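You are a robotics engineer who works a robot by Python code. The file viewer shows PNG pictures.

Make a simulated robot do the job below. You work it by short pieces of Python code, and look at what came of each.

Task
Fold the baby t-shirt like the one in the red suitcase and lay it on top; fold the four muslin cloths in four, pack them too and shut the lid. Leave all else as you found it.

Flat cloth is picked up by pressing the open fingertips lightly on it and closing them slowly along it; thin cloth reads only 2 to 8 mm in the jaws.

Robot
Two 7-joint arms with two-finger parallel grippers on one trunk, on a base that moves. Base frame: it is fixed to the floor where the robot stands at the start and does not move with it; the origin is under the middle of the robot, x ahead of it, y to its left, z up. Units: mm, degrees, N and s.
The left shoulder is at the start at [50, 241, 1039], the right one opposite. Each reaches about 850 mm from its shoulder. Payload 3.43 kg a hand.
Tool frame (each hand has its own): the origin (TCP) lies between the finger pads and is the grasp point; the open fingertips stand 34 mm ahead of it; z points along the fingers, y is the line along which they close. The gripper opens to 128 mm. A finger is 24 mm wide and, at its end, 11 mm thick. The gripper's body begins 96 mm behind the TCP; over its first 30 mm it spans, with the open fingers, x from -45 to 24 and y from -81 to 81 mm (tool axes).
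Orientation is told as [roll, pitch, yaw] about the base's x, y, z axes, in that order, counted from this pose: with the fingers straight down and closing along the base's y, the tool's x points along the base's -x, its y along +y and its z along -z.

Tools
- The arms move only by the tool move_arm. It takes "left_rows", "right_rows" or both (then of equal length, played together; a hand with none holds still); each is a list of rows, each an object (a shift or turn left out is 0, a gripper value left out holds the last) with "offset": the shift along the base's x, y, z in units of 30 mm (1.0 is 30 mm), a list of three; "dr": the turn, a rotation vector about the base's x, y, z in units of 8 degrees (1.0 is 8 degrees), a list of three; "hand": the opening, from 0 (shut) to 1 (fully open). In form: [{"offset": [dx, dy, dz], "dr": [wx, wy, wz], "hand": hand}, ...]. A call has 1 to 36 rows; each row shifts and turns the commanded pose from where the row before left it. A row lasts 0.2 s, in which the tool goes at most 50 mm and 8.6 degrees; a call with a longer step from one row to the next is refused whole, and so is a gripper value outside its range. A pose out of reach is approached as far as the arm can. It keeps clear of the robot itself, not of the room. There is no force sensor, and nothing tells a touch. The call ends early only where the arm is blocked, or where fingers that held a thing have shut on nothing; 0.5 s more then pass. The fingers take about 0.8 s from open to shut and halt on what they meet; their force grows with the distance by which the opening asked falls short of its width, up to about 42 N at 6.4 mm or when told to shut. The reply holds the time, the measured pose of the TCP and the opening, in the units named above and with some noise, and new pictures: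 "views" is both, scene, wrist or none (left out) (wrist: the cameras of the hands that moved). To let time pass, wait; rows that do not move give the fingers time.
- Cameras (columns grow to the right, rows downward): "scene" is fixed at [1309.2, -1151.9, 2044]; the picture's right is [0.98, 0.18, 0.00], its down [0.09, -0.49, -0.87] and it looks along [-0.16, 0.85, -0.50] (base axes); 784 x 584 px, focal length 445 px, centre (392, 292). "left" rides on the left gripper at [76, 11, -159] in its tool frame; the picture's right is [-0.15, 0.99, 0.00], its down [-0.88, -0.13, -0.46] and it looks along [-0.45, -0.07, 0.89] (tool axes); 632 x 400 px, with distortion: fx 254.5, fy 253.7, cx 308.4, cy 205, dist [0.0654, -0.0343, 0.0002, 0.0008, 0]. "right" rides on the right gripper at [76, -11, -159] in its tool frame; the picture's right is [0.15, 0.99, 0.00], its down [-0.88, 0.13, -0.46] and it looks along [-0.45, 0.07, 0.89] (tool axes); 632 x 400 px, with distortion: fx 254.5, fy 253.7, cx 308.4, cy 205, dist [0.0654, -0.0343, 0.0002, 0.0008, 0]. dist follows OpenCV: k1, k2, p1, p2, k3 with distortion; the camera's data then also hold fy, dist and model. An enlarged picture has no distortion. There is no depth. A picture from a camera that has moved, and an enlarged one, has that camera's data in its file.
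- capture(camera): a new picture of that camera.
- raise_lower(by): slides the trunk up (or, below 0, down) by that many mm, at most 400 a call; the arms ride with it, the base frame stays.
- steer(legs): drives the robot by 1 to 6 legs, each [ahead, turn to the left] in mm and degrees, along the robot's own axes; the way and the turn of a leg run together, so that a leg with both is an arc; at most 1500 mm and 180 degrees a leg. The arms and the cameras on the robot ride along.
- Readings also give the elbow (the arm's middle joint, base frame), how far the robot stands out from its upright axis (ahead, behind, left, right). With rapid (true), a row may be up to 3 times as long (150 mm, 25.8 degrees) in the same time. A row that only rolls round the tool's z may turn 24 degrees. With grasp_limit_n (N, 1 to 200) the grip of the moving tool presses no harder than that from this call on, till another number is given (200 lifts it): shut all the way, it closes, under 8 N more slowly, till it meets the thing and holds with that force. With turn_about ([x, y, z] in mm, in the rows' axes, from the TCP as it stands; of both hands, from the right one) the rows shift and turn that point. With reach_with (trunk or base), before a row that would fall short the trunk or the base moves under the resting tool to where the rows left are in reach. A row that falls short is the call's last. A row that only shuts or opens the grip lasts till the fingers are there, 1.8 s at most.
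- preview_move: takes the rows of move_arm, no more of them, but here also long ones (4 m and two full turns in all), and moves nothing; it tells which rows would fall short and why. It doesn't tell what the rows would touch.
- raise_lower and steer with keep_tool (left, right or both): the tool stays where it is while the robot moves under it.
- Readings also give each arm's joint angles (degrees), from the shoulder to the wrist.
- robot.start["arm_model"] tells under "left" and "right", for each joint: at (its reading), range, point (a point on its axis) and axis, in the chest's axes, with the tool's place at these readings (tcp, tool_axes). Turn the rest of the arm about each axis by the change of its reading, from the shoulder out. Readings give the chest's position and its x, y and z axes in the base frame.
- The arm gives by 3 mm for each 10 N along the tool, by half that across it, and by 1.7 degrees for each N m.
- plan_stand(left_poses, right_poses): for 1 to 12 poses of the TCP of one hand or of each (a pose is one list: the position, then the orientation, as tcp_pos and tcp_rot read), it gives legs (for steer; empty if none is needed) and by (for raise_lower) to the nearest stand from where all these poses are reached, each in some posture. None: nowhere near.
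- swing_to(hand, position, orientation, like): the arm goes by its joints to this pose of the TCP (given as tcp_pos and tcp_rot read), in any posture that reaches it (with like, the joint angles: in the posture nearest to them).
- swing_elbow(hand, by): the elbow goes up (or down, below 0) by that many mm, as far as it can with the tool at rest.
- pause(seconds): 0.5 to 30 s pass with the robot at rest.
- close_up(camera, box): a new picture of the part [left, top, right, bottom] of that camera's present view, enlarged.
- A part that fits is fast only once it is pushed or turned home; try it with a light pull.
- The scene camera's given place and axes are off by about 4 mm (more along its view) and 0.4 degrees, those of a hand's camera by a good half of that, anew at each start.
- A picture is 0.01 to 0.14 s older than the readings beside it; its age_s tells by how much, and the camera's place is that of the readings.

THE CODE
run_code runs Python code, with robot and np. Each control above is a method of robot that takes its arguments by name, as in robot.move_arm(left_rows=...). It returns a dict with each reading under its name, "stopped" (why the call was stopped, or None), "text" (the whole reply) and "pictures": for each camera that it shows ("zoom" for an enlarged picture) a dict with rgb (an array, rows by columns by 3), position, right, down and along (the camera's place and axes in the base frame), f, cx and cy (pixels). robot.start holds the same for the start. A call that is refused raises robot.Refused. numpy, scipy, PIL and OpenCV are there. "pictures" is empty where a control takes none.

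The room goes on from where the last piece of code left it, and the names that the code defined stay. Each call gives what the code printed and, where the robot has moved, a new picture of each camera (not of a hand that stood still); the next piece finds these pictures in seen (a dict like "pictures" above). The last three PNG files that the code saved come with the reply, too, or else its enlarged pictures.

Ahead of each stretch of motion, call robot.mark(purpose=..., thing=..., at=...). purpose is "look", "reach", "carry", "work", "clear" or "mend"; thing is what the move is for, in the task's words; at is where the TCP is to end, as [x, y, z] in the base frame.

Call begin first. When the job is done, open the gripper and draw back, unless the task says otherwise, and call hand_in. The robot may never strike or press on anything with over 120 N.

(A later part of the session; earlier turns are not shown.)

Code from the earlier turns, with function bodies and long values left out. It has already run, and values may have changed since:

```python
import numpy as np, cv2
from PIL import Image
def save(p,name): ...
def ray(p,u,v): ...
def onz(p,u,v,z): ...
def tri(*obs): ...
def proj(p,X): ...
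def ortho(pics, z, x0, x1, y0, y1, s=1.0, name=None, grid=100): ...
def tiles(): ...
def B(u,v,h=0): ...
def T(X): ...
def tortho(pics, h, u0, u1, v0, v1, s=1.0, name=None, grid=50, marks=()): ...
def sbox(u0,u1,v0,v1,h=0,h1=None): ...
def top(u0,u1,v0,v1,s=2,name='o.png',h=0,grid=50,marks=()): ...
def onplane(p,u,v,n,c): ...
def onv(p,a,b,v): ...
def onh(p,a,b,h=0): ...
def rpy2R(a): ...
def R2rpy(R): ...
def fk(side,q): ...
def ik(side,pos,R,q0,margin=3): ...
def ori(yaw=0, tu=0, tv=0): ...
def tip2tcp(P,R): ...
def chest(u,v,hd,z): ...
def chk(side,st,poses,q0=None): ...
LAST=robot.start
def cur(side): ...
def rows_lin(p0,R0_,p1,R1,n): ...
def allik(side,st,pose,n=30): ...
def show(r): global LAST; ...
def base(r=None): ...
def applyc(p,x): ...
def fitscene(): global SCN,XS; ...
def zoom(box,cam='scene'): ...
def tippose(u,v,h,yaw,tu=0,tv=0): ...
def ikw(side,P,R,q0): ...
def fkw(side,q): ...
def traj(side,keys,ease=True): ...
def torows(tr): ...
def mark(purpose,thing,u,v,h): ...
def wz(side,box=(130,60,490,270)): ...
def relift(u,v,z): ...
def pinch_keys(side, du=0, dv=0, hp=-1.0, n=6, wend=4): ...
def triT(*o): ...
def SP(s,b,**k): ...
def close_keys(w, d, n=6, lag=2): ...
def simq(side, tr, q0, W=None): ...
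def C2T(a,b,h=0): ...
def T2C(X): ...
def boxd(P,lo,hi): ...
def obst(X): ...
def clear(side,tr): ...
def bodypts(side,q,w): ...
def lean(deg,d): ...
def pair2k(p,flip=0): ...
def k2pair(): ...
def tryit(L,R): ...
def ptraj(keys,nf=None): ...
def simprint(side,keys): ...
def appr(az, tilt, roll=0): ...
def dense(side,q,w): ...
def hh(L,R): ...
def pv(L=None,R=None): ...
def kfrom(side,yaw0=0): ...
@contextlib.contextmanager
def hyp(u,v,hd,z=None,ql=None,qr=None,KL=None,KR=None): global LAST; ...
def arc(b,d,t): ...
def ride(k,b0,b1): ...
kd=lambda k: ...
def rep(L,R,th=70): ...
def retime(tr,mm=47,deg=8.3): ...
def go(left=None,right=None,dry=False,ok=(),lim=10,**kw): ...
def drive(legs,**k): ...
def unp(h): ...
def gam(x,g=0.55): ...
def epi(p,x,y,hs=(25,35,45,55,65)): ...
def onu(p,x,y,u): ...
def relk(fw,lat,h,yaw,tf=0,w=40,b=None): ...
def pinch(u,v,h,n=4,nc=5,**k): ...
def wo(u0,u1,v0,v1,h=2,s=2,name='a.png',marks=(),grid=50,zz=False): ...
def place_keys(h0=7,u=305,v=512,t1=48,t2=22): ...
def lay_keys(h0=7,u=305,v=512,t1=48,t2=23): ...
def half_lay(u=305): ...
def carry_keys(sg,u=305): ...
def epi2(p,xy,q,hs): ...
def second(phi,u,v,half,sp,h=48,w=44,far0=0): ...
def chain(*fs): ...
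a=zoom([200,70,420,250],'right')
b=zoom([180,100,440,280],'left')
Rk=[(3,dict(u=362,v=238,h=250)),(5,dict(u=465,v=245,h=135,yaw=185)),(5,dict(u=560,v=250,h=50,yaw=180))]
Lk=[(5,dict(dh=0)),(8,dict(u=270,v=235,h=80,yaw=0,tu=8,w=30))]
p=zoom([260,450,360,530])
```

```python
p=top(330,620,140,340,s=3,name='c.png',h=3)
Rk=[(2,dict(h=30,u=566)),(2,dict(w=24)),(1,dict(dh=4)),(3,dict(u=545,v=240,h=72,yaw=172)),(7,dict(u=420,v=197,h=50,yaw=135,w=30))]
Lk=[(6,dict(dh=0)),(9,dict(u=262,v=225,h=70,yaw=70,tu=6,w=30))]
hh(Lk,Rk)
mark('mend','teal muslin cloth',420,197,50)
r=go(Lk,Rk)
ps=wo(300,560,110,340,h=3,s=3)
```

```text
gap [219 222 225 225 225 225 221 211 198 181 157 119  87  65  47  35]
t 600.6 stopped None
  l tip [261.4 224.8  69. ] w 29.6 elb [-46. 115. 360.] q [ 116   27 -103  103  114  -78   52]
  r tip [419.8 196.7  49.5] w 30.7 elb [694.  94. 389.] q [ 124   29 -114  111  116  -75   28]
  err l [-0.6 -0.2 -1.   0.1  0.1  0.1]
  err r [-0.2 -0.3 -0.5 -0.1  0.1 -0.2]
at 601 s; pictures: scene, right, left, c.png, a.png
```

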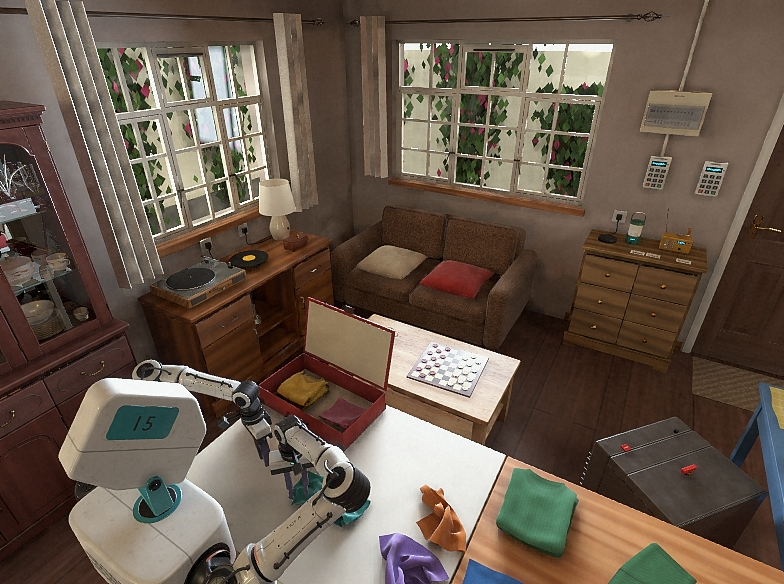

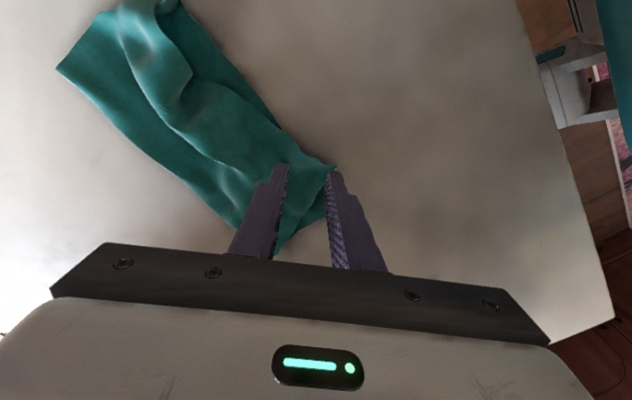

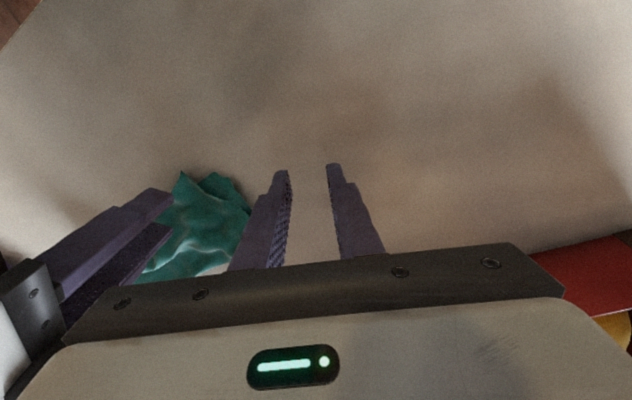

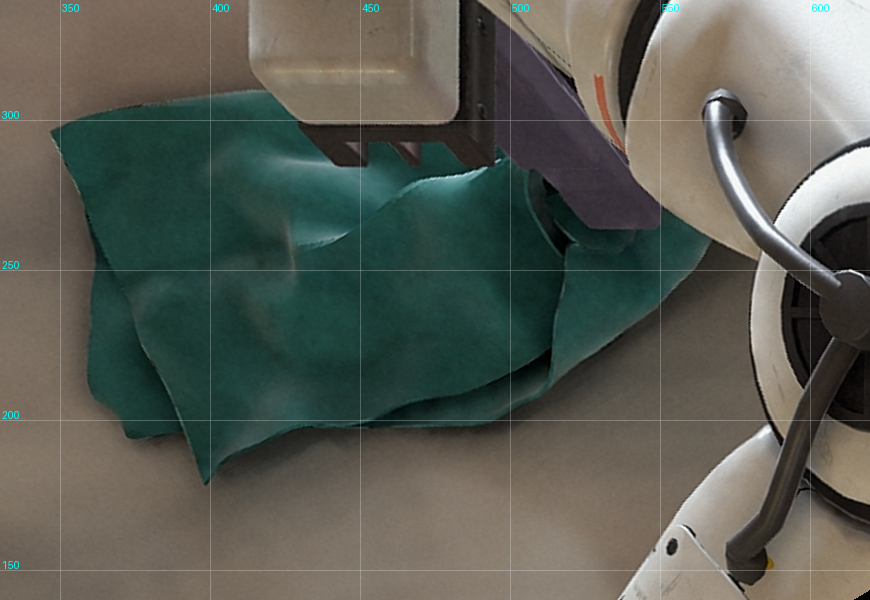

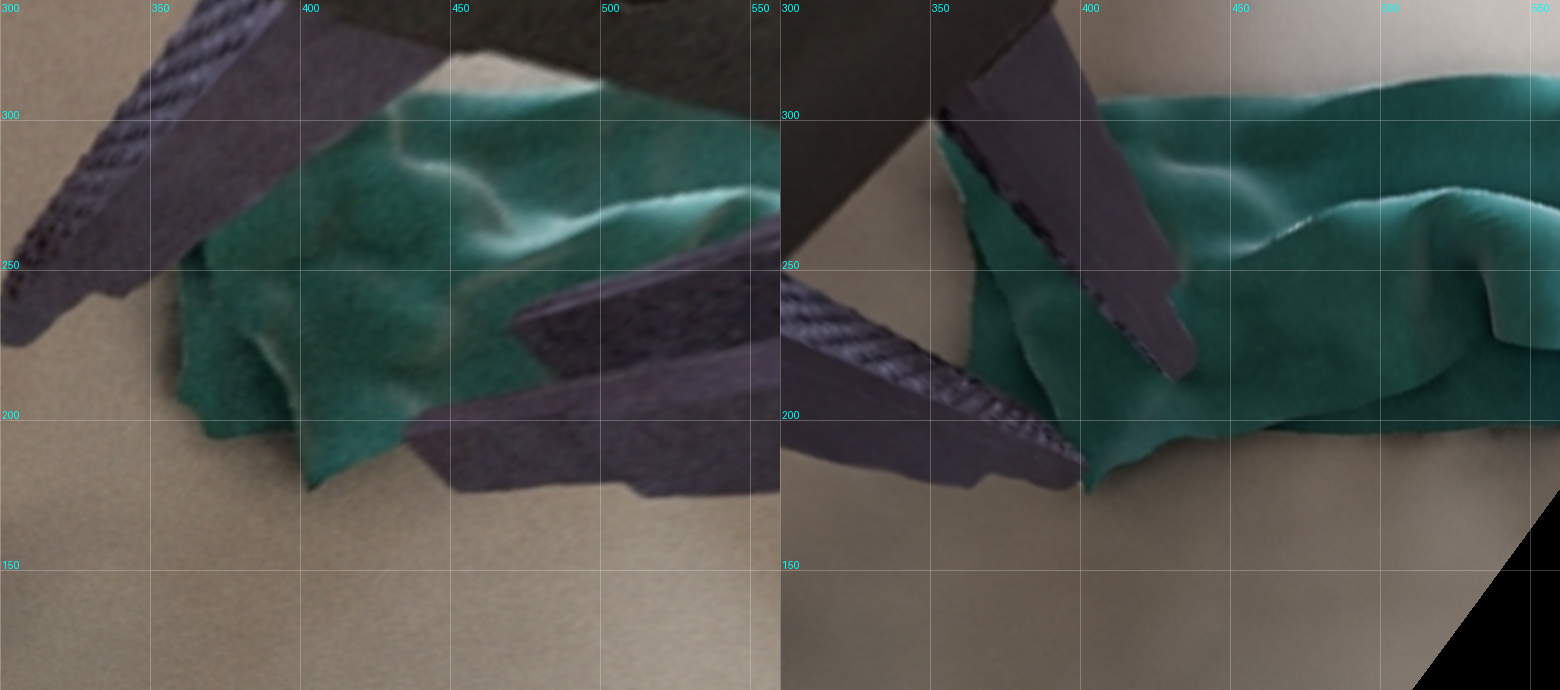

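```python
mark('mend','teal muslin cloth',408,192,0)
r=go([(6,dict(u=250,v=222,yaw=90))],pinch(408,192,0.0,n=3,yaw=155,tu=.7,tv=2,w=27))
print(LAST['right_gripper_width'])
if LAST['right_gripper_width']>1.2:
    Rk=[(3,dict(u=420,v=205,h=45)),(4,dict(u=478,v=250,h=85,yaw=170))]
    r=go(None,Rk)
ps=wo(300,560,110,340,h=3,s=3)
p=top(300,620,140,360,s=2.5,name='c.png',h=3)
```

```text
t 605.0 stopped None
  l tip [249.6 221.7  69.2] w 29.6 elb [-56. 108. 365.] q [ 117   29 -105  105  115  -78   71]
  r tip [407.6 192.3   2.2] w 2.0 elb [682. 112. 368.] q [ 118   26 -115  115  107  -70   15]
  err l [-0.4 -0.3 -0.8 -0.   0.   0.2]
  err r [-0.4  0.3  1.7  0.1 -0.1  0.4]
2.0
t 606.8 stopped None
  l tip [249.6 222.   69. ] w 29.6 elb [-56. 108. 365.] q [ 118   29 -105  105  115  -78   71]
  r tip [478.4 249.8  84.4] w 1.7 elb [728.  82. 372.] q [ 122   36 -110  103  113  -85  -18]
  err r [ 0.4 -0.2 -0.6 -0.2  0.1 -0.3]
at 608 s; pictures: scene, right, left, a.png, c.png
```

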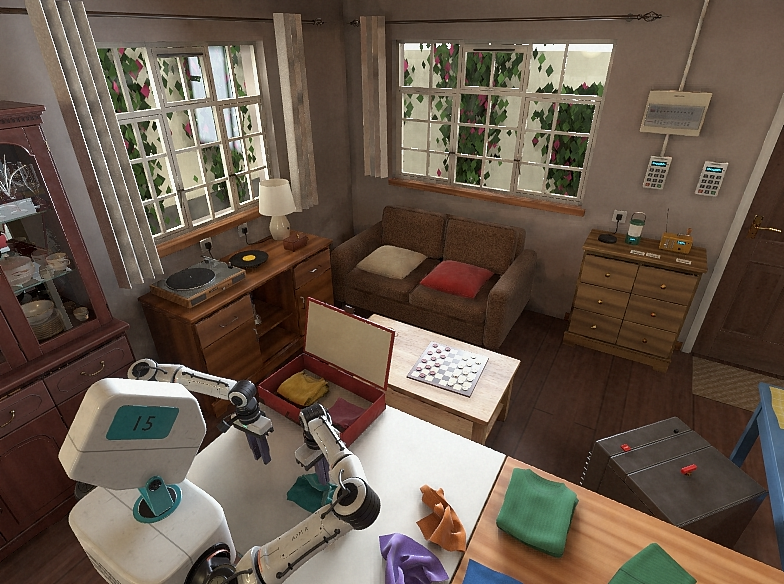

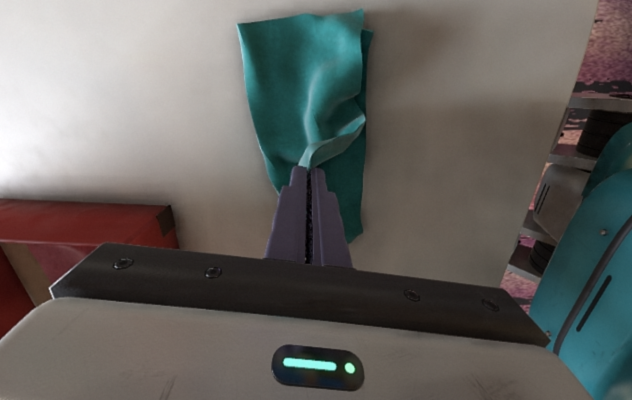

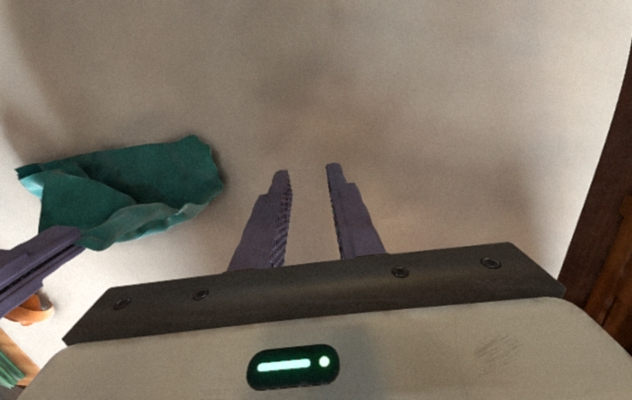

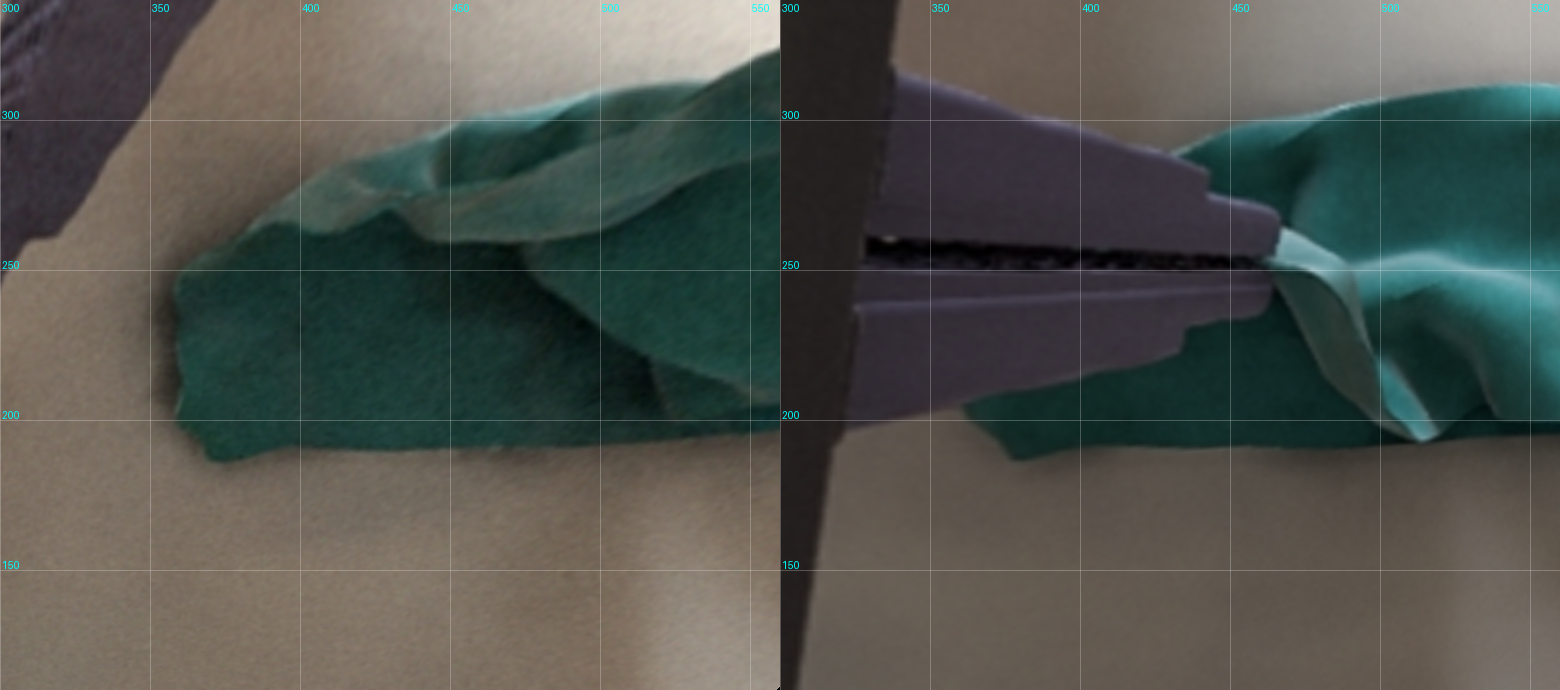

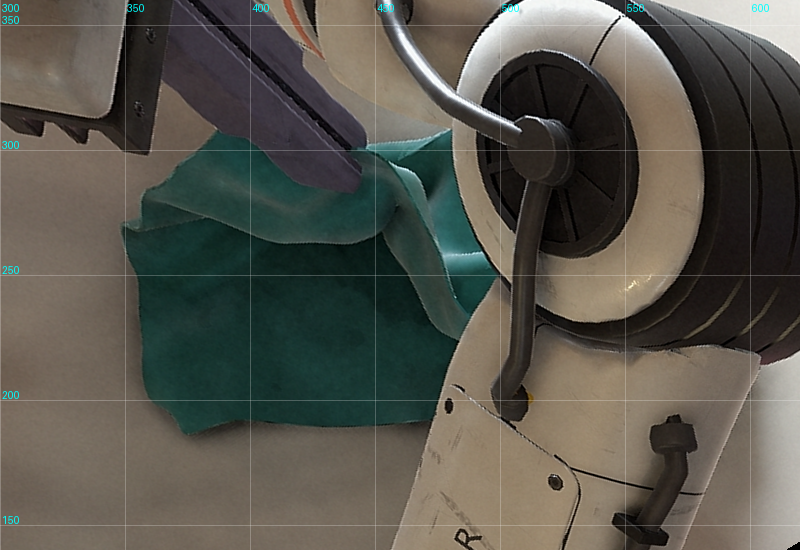

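```python
Lk=[(6,dict(u=368,v=206,h=32,yaw=102,tu=6,w=31))]+pinch(380,209,-1.2,n=2,yaw=105,tu=3,tv=3)
Rk=[(6,dict(u=505,v=262,h=70,tu=-10,tv=0))]
hh(Lk,Rk);pv(Lk,Rk)
```

```text
gap [111 103  92  81  70  61  55  44  40  44  46  46  46  46  46  46  46  46
  46]
idx [ 1  2  3  4  5  6  7  8  9 10 11 12 13 14 15 16 17 18]
every row is in reach
left {} ikerr 0.0 q [ 113.    3. -110.   94.  111.  -68.  100.]
right {} ikerr 0.0 q [ 117.   47. -109.  101.  115.  -81.  -29.]
at 608 s; pictures: scene
```

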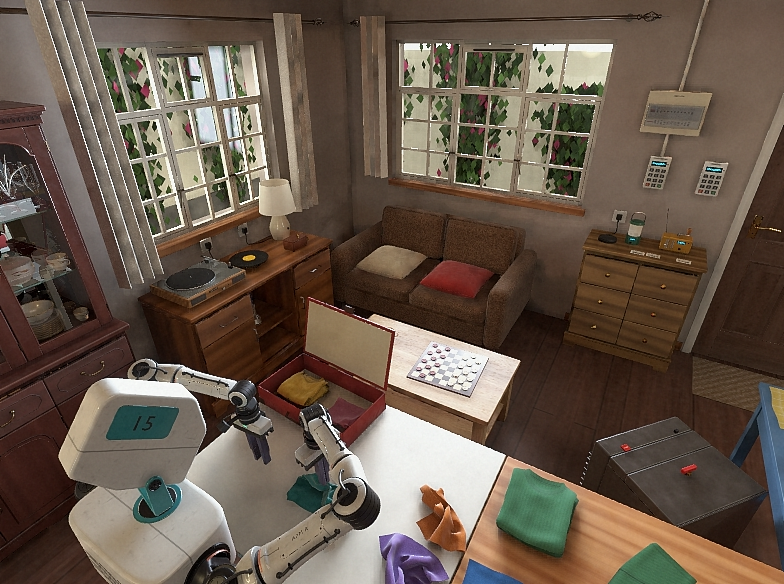

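```python
Lk=[(6,dict(u=368,v=206,h=32,yaw=102,tu=3,w=31))]+pinch(380,209,-1.5,n=2,yaw=105,tu=0,tv=0)
hh(Lk,Rk)
mark('mend','teal muslin cloth',380,209,-1)
r=go(Lk,Rk)
a=zoom([200,90,420,240],'left');Image.fromarray(gam(a['rgb'],.6)).save('a.png')
```

```text
gap [111 102  91  79  66  55  46  34  33  39  42  42  42  42  42  42  42  42
  42]
t 616.2 stopped None
  l tip [380.9 209.5   2.1] w 4.9 elb [ 98. 145. 354.] q [ 113    0 -110   88  114  -72   96]
  r tip [505.2 261.4  69.5] w 1.7 elb [773.  59. 341.] q [ 118   47 -110  102  115  -80  -30]
  err l [0.9 0.5 3.1 0.2 0.1 0.1]
  err r [ 0.2 -0.6 -0.5 -0.   0.  -0. ]
at 617 s; pictures: scene, right, left, a.png
```

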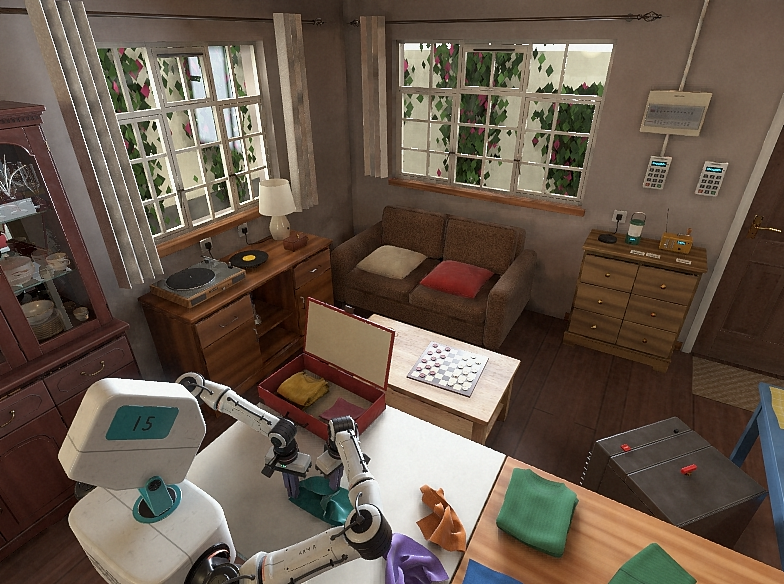

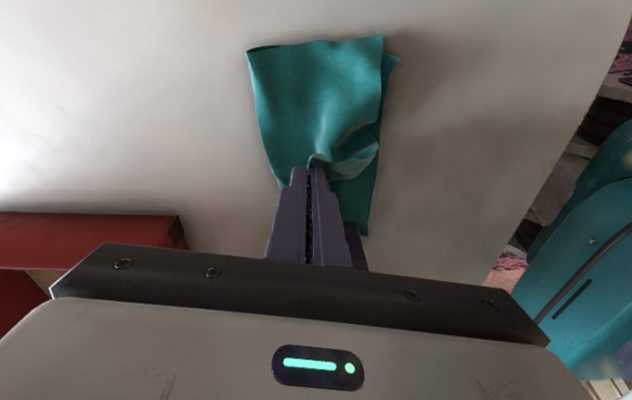

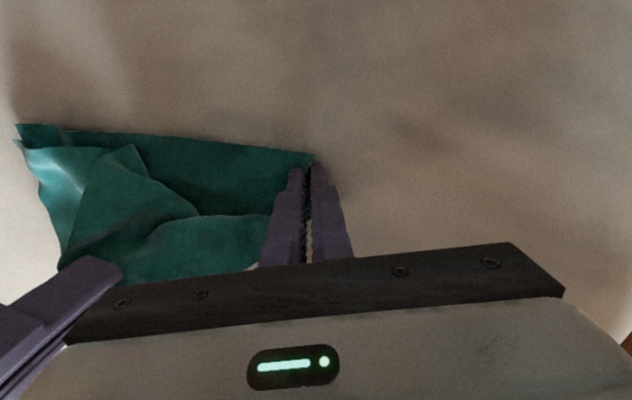

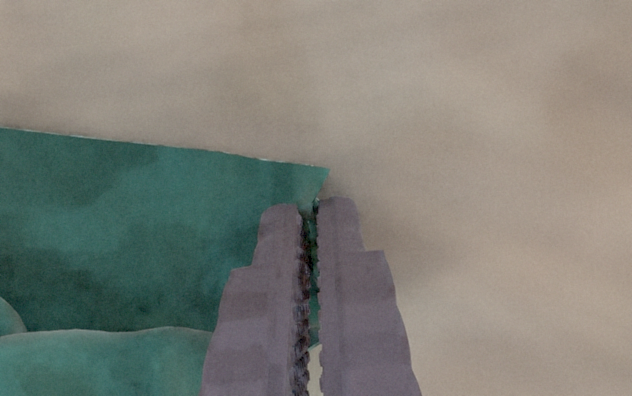

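```python
Lk=[(4,dict(u=335,v=215,h=75,yaw=78)),(6,dict(u=262,v=270,h=185,yaw=32,tu=3)),(5,dict(u=207,v=325,h=252,yaw=0,tu=4,tv=16))]
Rk=[(4,dict(u=497,v=262,h=105,tu=-8)),(6,dict(u=455,v=290,h=195,yaw=176,tu=-5)),(5,dict(u=410,v=325,h=252,yaw=180,tu=-4,tv=16))]
L=traj('left',Lk);R=traj('right',Rk);print(np.linalg.norm(L[:,:3]-R[:,:3],axis=1).round());rep(L,R)
mark('mend','teal muslin cloth',308,325,252)
r=go(L,R)
p=zoom([235,370,345,490]);Image.fromarray(gam(p['rgb'],.7)).save('c.png')
a=zoom([200,70,420,250],'left');b=zoom([200,70,420,250],'right')
Image.fromarray(np.hstack([gam(a['rgb'],.6),gam(b['rgb'],.6)])).save('b.png')
```

```text
[153. 155. 159. 165. 171. 177. 182. 185. 188. 191. 194. 197. 199. 201.
 202. 203.]
left {} err 0 minq2 0 [123.  27. -87.  81. 105. -99. -33.] [-43.  97. 395.] [207. 325. 252.   0.   4.  16.   0.]
right {} err 0 minq2 23 [ 132.   23. -101.   79.  116.  -90.  -35.] [662.  77. 433.] [410. 325. 252. 180.  -4.  16.   0.]
gap [ 42  40  37  42  53  62  72  82  93 104 113 116 121 125 129 131]
t 621.7 stopped None
  l tip [208.4 324.8 251.4] w 2.3 elb [-44.  97. 395.] q [123  27 -88  81 106 -98 -33]
  r tip [406.7 323.8 252. ] w 1.7 elb [661.  78. 432.] q [ 132   22 -101   79  116  -90  -35]
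  err l [ 1.4 -0.2 -0.6 -0.3  0.6 -0.3]
  err r [-3.3 -1.2 -0.   0.5 -0.5 -0.3]
at 624 s; pictures: scene, right, left, c.png, b.png
```

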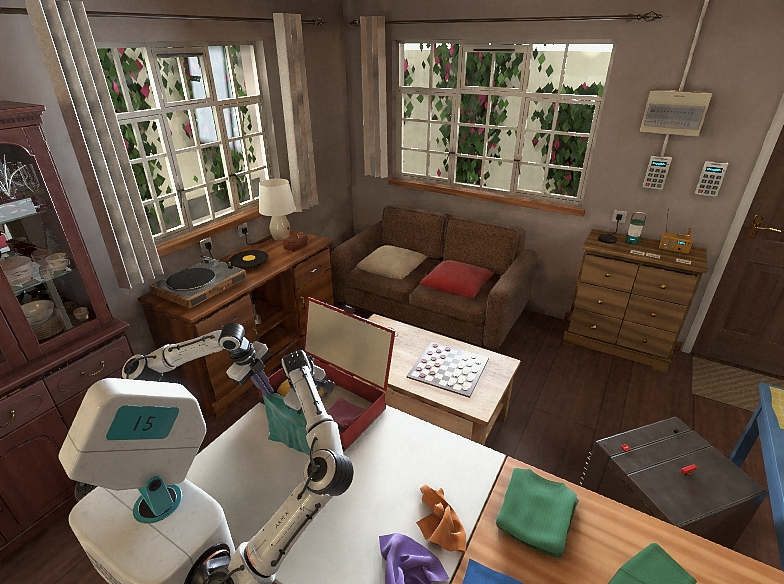

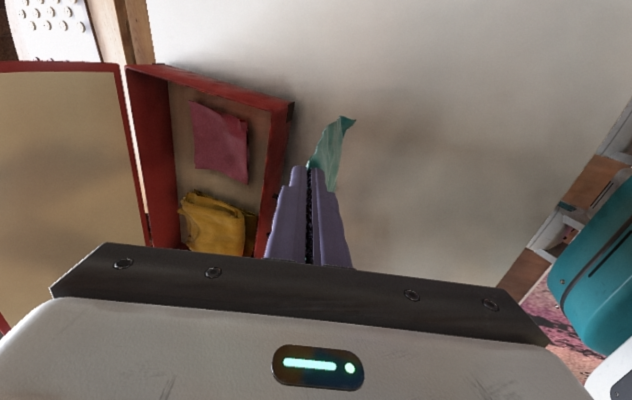

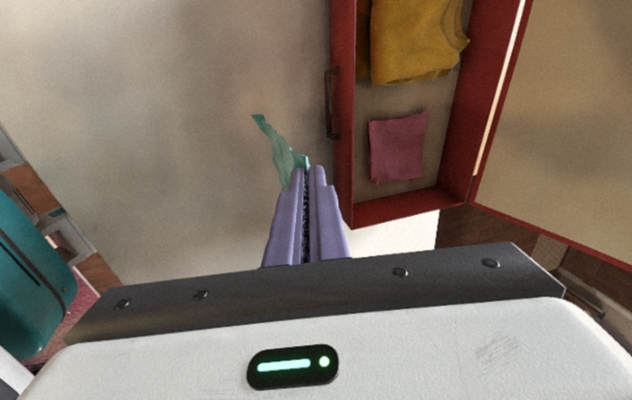

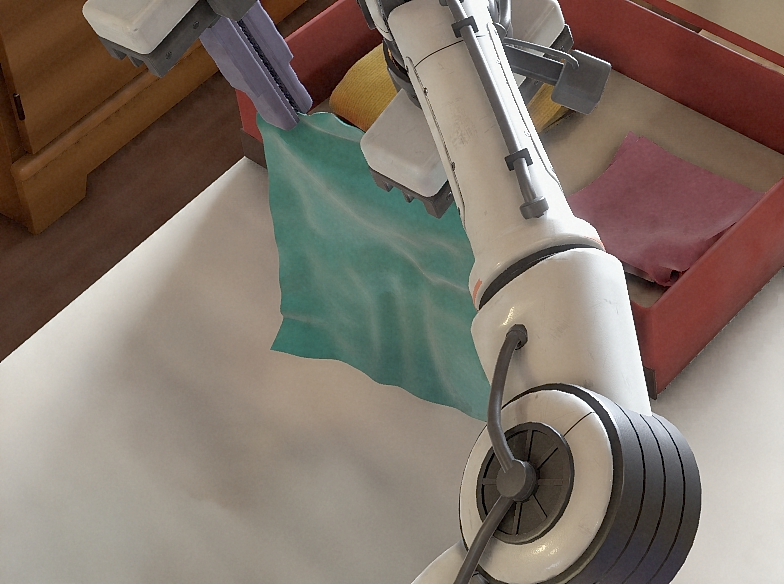

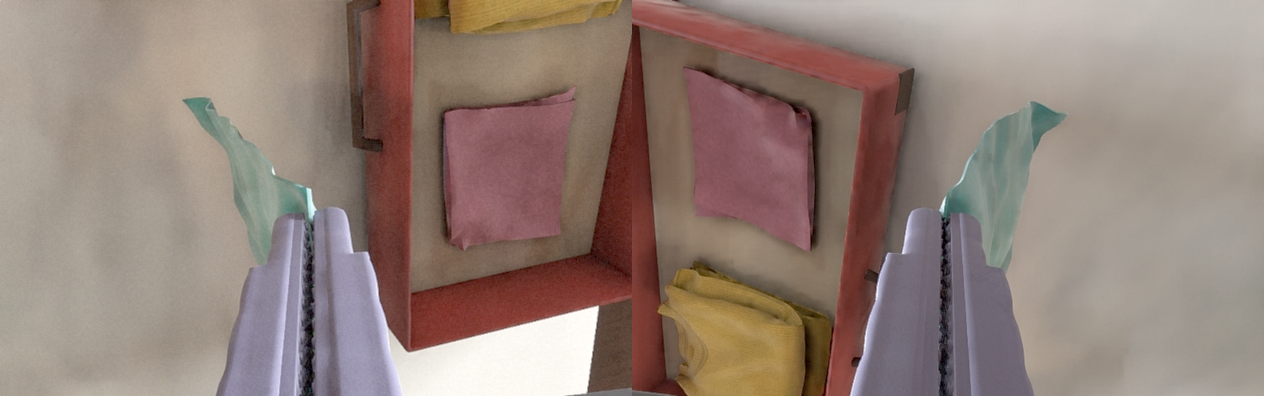

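```python
L,R=ptraj([(3,dict(v=314,h=221,half=98.5,tilt=14)),(2,dict(v=284,h=198,tilt=12)),(6,dict(u=308,v=178,h=100,tilt=2))])
rep(L,R)
mark('work','teal muslin cloth',308,178,100)
r=go(L,R)
ps=wo(140,470,120,360,h=2,s=2.4)
p=zoom([235,440,335,515]);Image.fromarray(gam(p['rgb'],.7)).save('c.png')
```

```text
left {} err 0 minq2 27 [113.  38. -91. 116. 111. -90. -11.] [-99.  92. 341.] [210. 178. 100.   0.   4.   2.   0.]
right {} err 0 minq2 23 [ 126.   33. -105.  114.  118.  -79.  -14.] [711.  79. 394.] [406. 178. 100. 180.  -4.   2.   0.]
gap [131 129 126 125 125 125 125 125 125 125 125 125]
t 627.2 stopped None
  l tip [209.9 178.   99.7] w 2.3 elb [-100.   92.  339.] q [113  39 -90 117 111 -90 -11]
  r tip [404.9 178.3 100.8] w 1.7 elb [711.  79. 396.] q [ 126   32 -105  114  118  -78  -14]
  err l [ 0.4  0.  -0.3 -0.   0.3  0.3]
  err r [-1.6  0.3  0.8  0.2 -0.2  0.1]
at 627 s; pictures: scene, right, left, a.png, c.png
```

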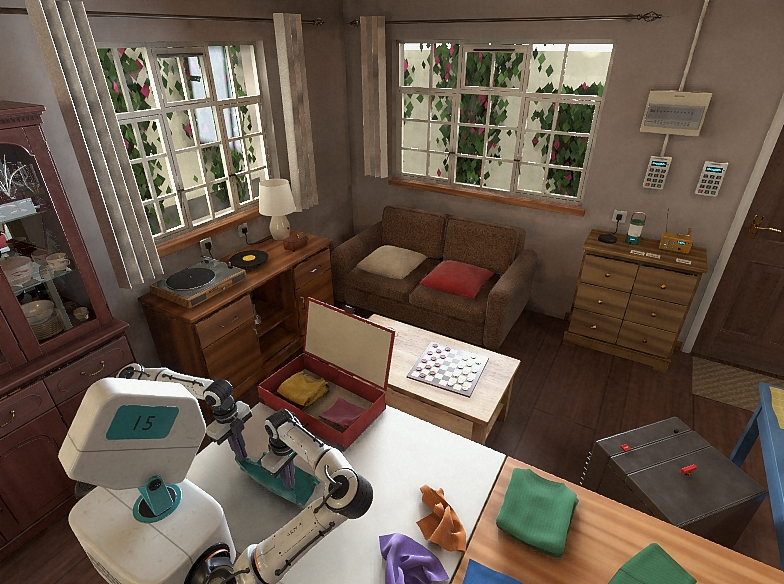

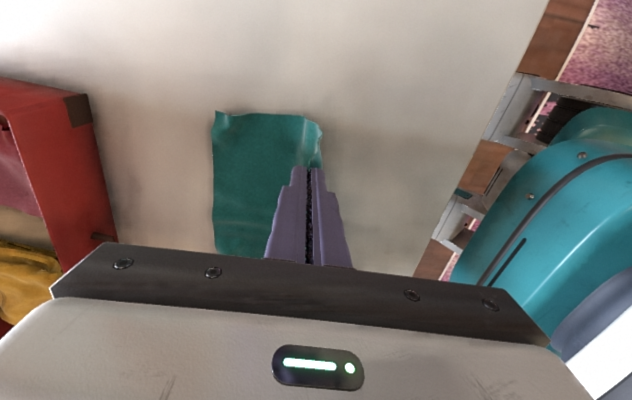

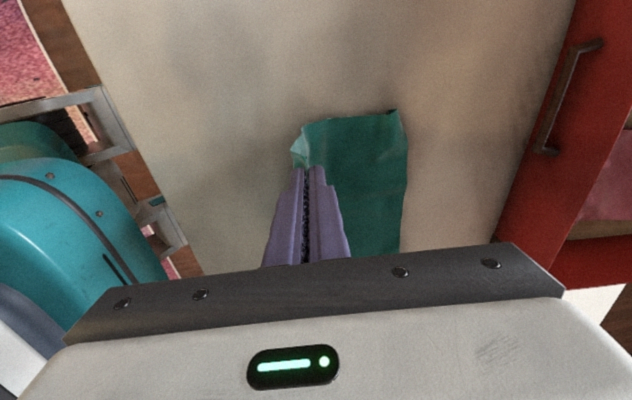

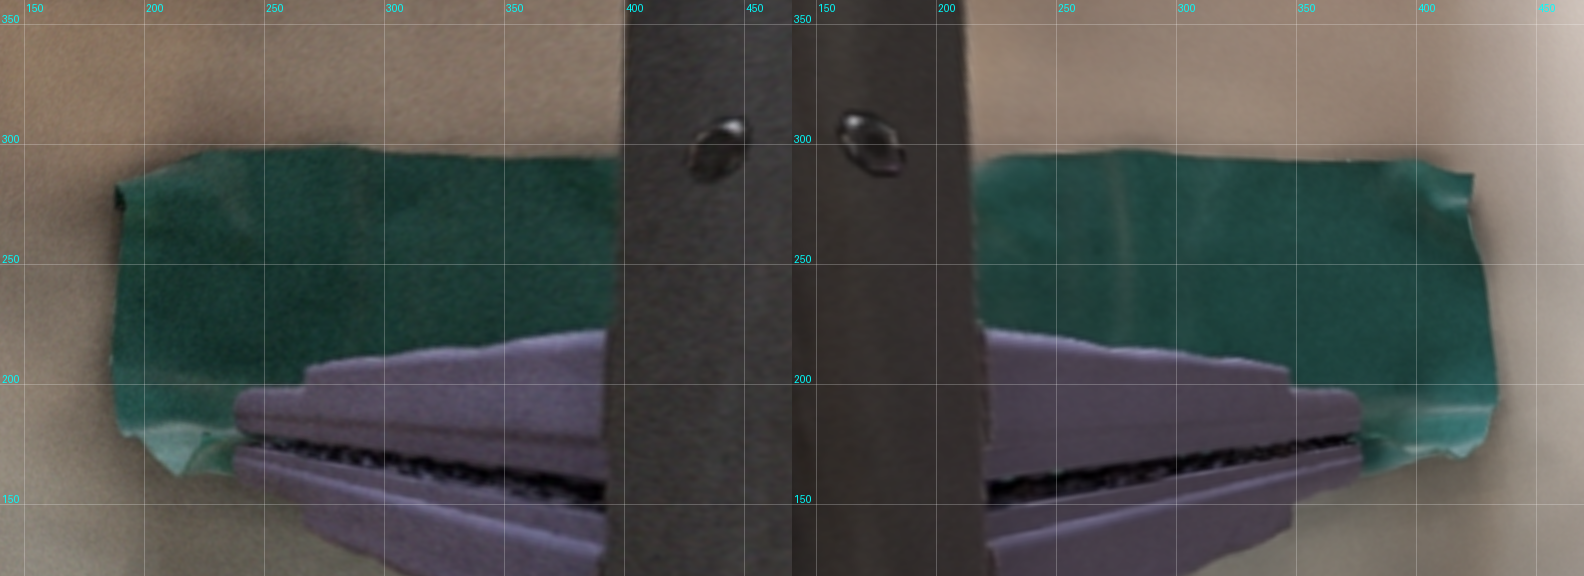

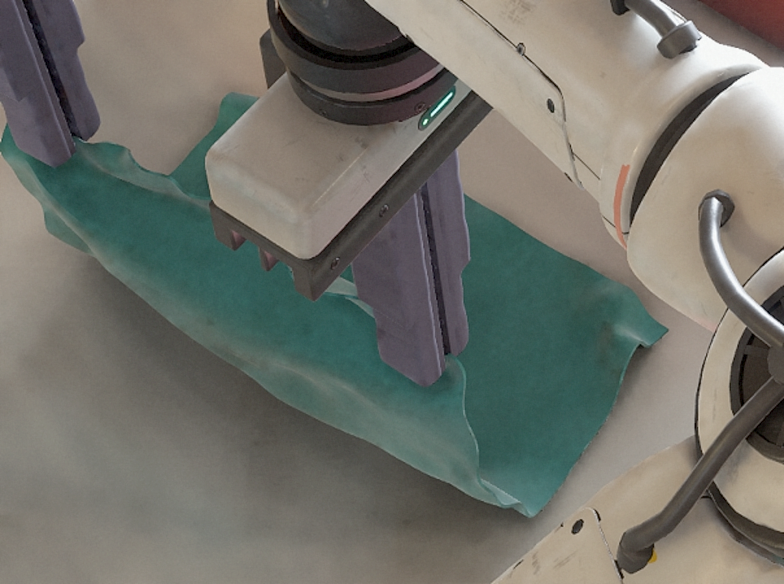

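```python
L,R=ptraj([(4,dict(v=208,h=62,tilt=-4,half=98)),(4,dict(v=246,h=13,tilt=-10))])
mark('work','teal muslin cloth',308,246,13)
r=go(L,R)
ps=wo(140,470,120,360,h=3,s=2.4)
p=top(150,470,130,350,s=2.6,name='c.png',h=3)
```

```text
t 629.4 stopped None
  l tip [210.  246.   12.4] w 2.3 elb [-62. 131. 286.] q [100  31 -97  92 109 -89 -29]
  r tip [404.4 246.4  12.9] w 1.7 elb [673. 131. 330.] q [ 110   24 -110   90  119  -80  -31]
  err l [ 0.  -0.  -0.6  0.1  0.1  0.1]
  err r [-1.6  0.4 -0.1  0.2 -0.2  0.2]
at 630 s; pictures: scene, right, left, a.png, c.png
```

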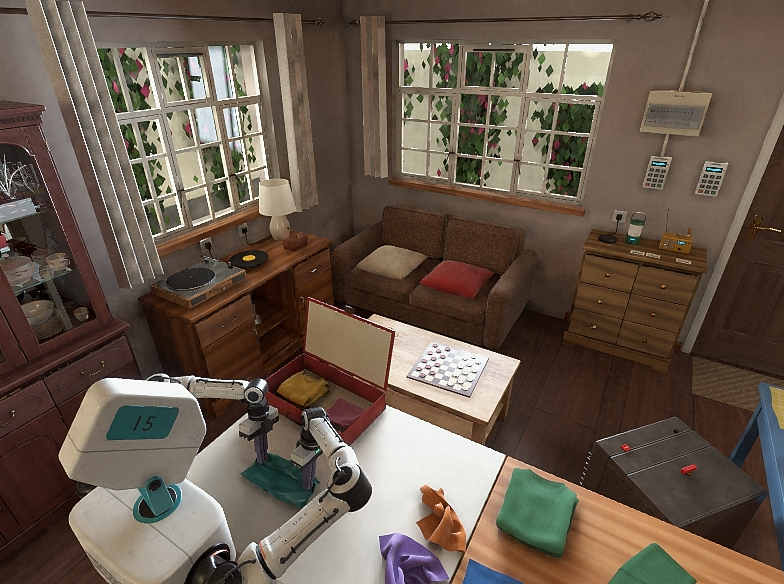

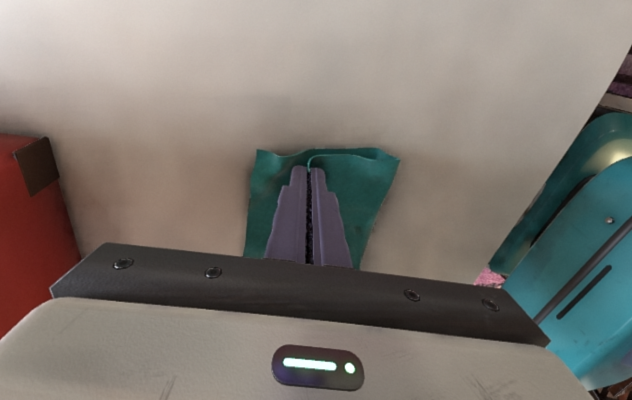

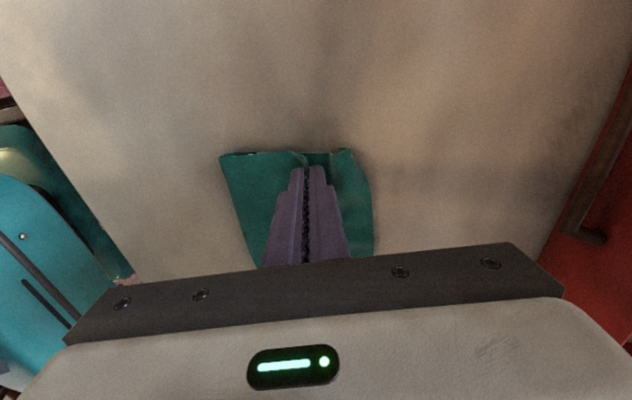

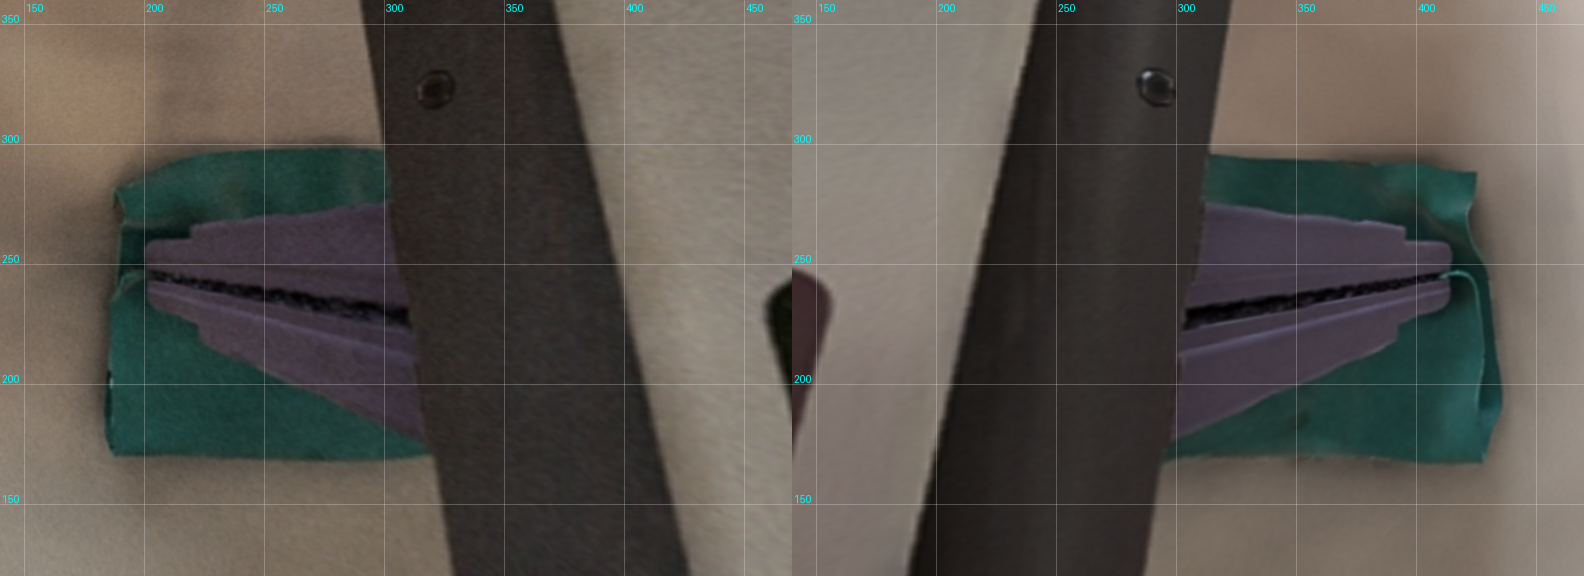

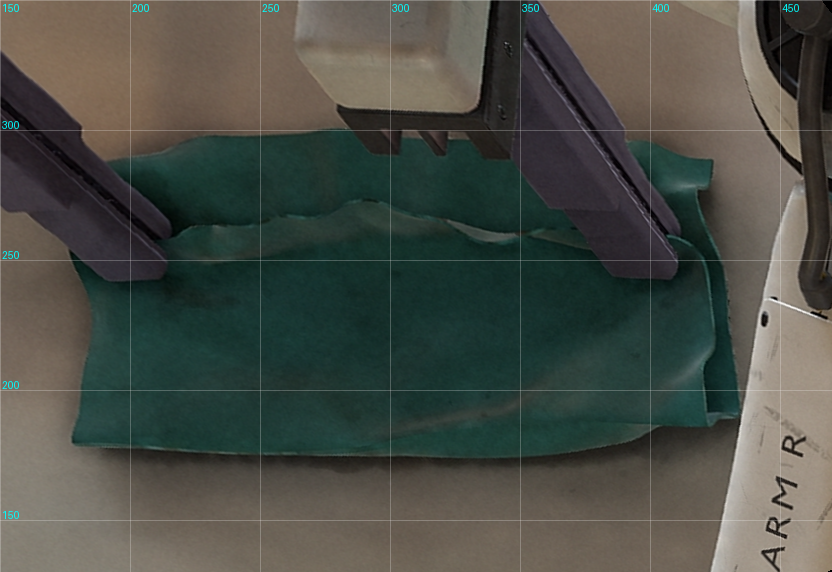

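```python
def second(phi,u,v,half,sp,h=48,w=44,far0=0,v1=None):
    L,R=ptraj([(7,dict(u=u,v=v-18 if v1 is None else v1,h=70,phi=(180+phi)/2,half=72,tilt=4,splay=3,w=w-6)),(7,dict(v=v,h=h,phi=phi,half=half,tilt=0,splay=sp,w=w))])
    t=np.clip((np.arange(len(L))-5)/(len(L)-6),0,1);f=t*t*(3-2*t)
    L[:,5]+=f*(sp-far0);R[:,5]+=f*(sp-far0)
    return L,R
L,R=chain(lambda:ptraj([(2,dict(v=255,h=11)),(2,dict(w=16,dv=2,h=12)),(2,dict(dv=10,h=14)),(2,dict(dv=8,h=50,tilt=-6))]),
          lambda:second(90,308,242,50,3,far0=0,w=36,v1=255))
rep(L,R)
mark('work','teal muslin cloth',308,242,48)
r=go(L,R)
ps=wo(140,470,130,350,h=2,s=2.4)
a=zoom([150,80,470,280],'left');b=zoom([150,80,470,280],'right')
Image.fromarray(np.hstack([gam(a['rgb'],.6),gam(b['rgb'],.6)])).save('b.png')
```

```text
left {} err 0 minq2 11 [ 101.   11.  -91.   78.  100.  -93. -112.] [ 39. 160. 299.] [308. 292.  48. -90.  -0.   0.  36.]
right {} err 0 minq2 6 [ 132.    6. -118.  104.  123.  -62.   81.] [573.  94. 440.] [308. 192.  48.  90.   0.   6.  36.]
gap [124 124 124 124 124 124 124 124 124 120 113 104  95  85  75  67  60  52
  45  37  31  26  24]
t 635.7 stopped None
  l tip [307.1 291.9  46.4] w 36.8 elb [ 39. 160. 297.] q [ 101   11  -91   78  100  -93 -112]
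  r tip [307.9 192.3  46.9] w 34.5 elb [572.  93. 441.] q [ 132    5 -118  104  123  -62   81]
  err l [-0.9 -0.1 -1.6  0.1 -0.2 -0. ]
  err r [-0.1  0.3 -1.1  0.1  0.1 -0.1]
at 636 s; pictures: scene, right, left, a.png, b.png
```

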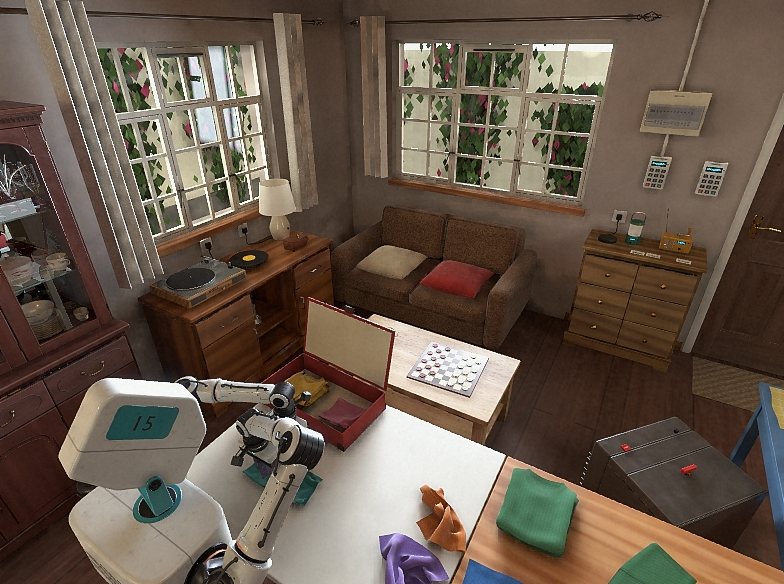

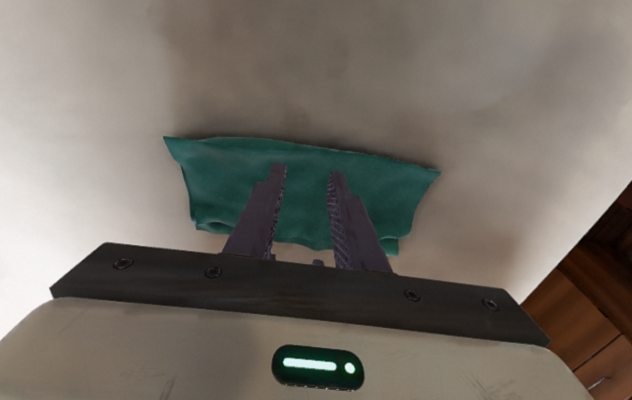

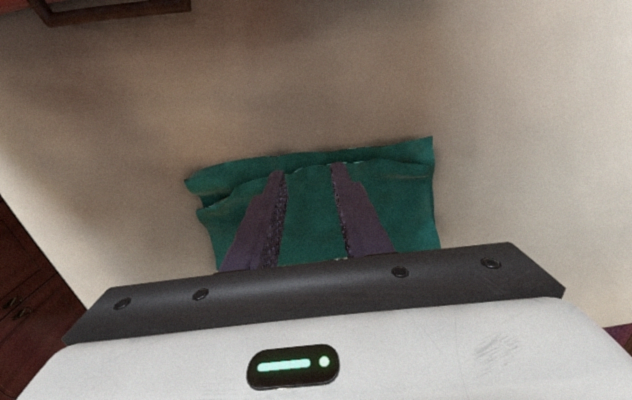

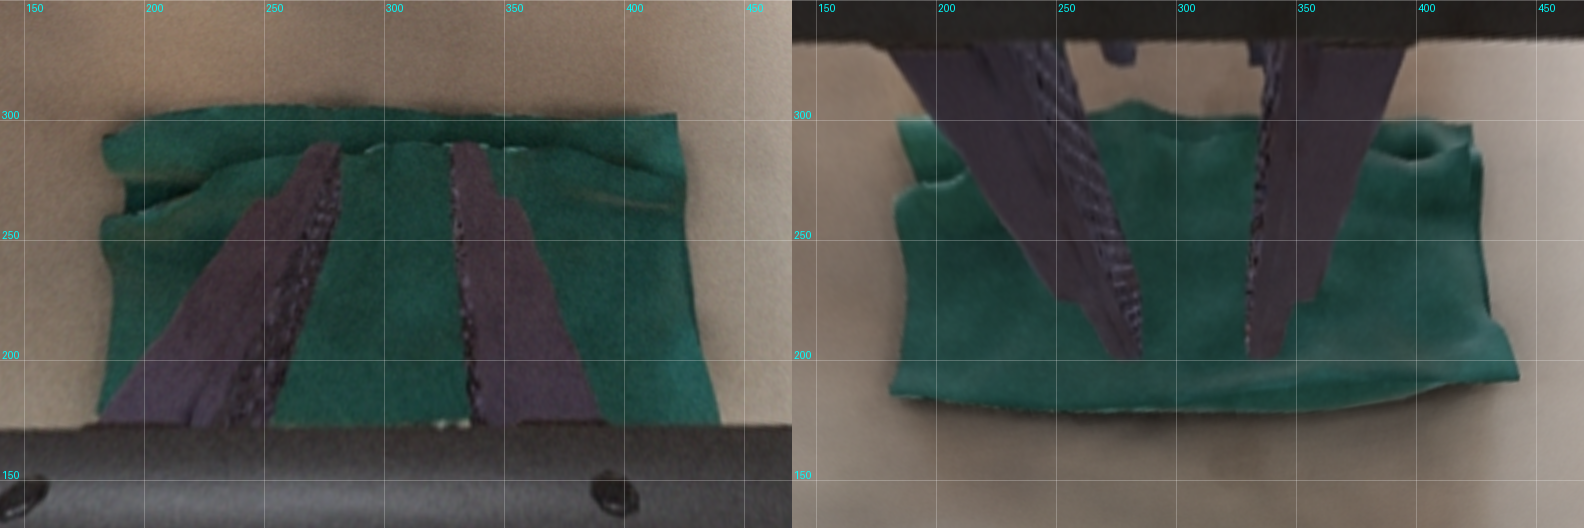

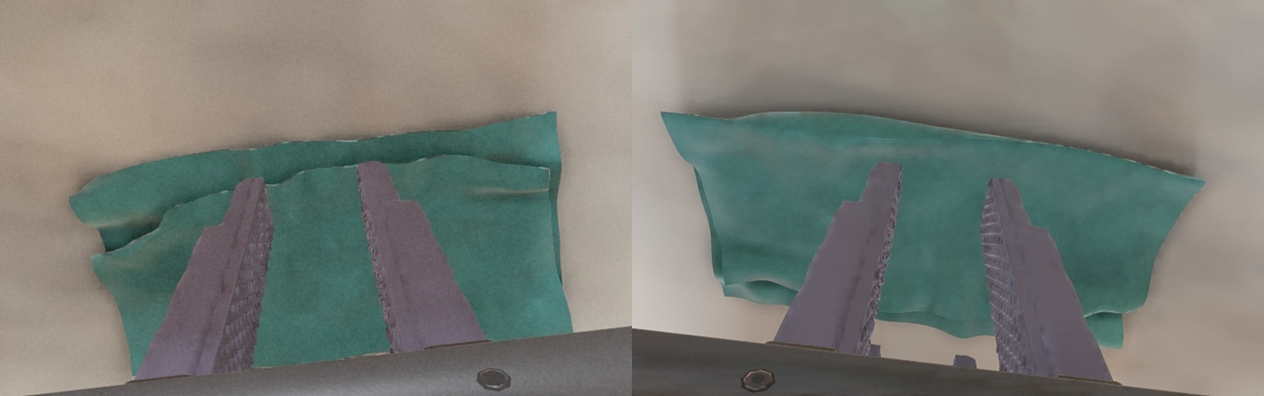

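```python
Lk=[(3,dict(u=303,v=308,h=14,w=40)),(2,dict(v=306,h=4.5)),(2,dict(v=302,h=2.5)),(1,dict(h=-1.3)),(1,dict(dh=0)),(6,dict(w=0,dh=.8)),(2,dict(dh=.6))]
Rk=[(4,dict(u=309,v=194,h=16,w=40,tv=3)),(4,dict(h=-.3)),(1,dict(dh=0)),(6,dict(w=0,dh=.8)),(2,dict(dh=.6))]
hh(Lk,Rk)
mark('reach','teal muslin cloth',306,248,0)
r=go(Lk,Rk)
ps=wo(140,470,130,350,h=2,s=2.4)
a=zoom([240,110,380,200],'left');b=zoom([150,80,470,280],'right')
Image.fromarray(np.hstack([gam(a['rgb'],.5),gam(b['rgb'],.6)])).save('b.png')
```

```text
gap [24 28 33 32 30 29 28 26 26 26 26 26 26 26 26 26 26 26]
t 640.0 stopped None
  l tip [303.2 301.6   1.6] w 2.0 elb [ 38. 163. 275.] q [  97   11  -94   77   98  -89 -114]
  r tip [308.3 193.8   2.8] w 2.0 elb [564. 112. 416.] q [ 126    4 -122  103  121  -58   81]
  err l [ 0.2 -0.4  1.5  0.1  0.  -0.3]
  err r [-0.7 -0.2  1.7 -0.3 -0.1  0.2]
at 640 s; pictures: scene, right, left, a.png, b.png
```

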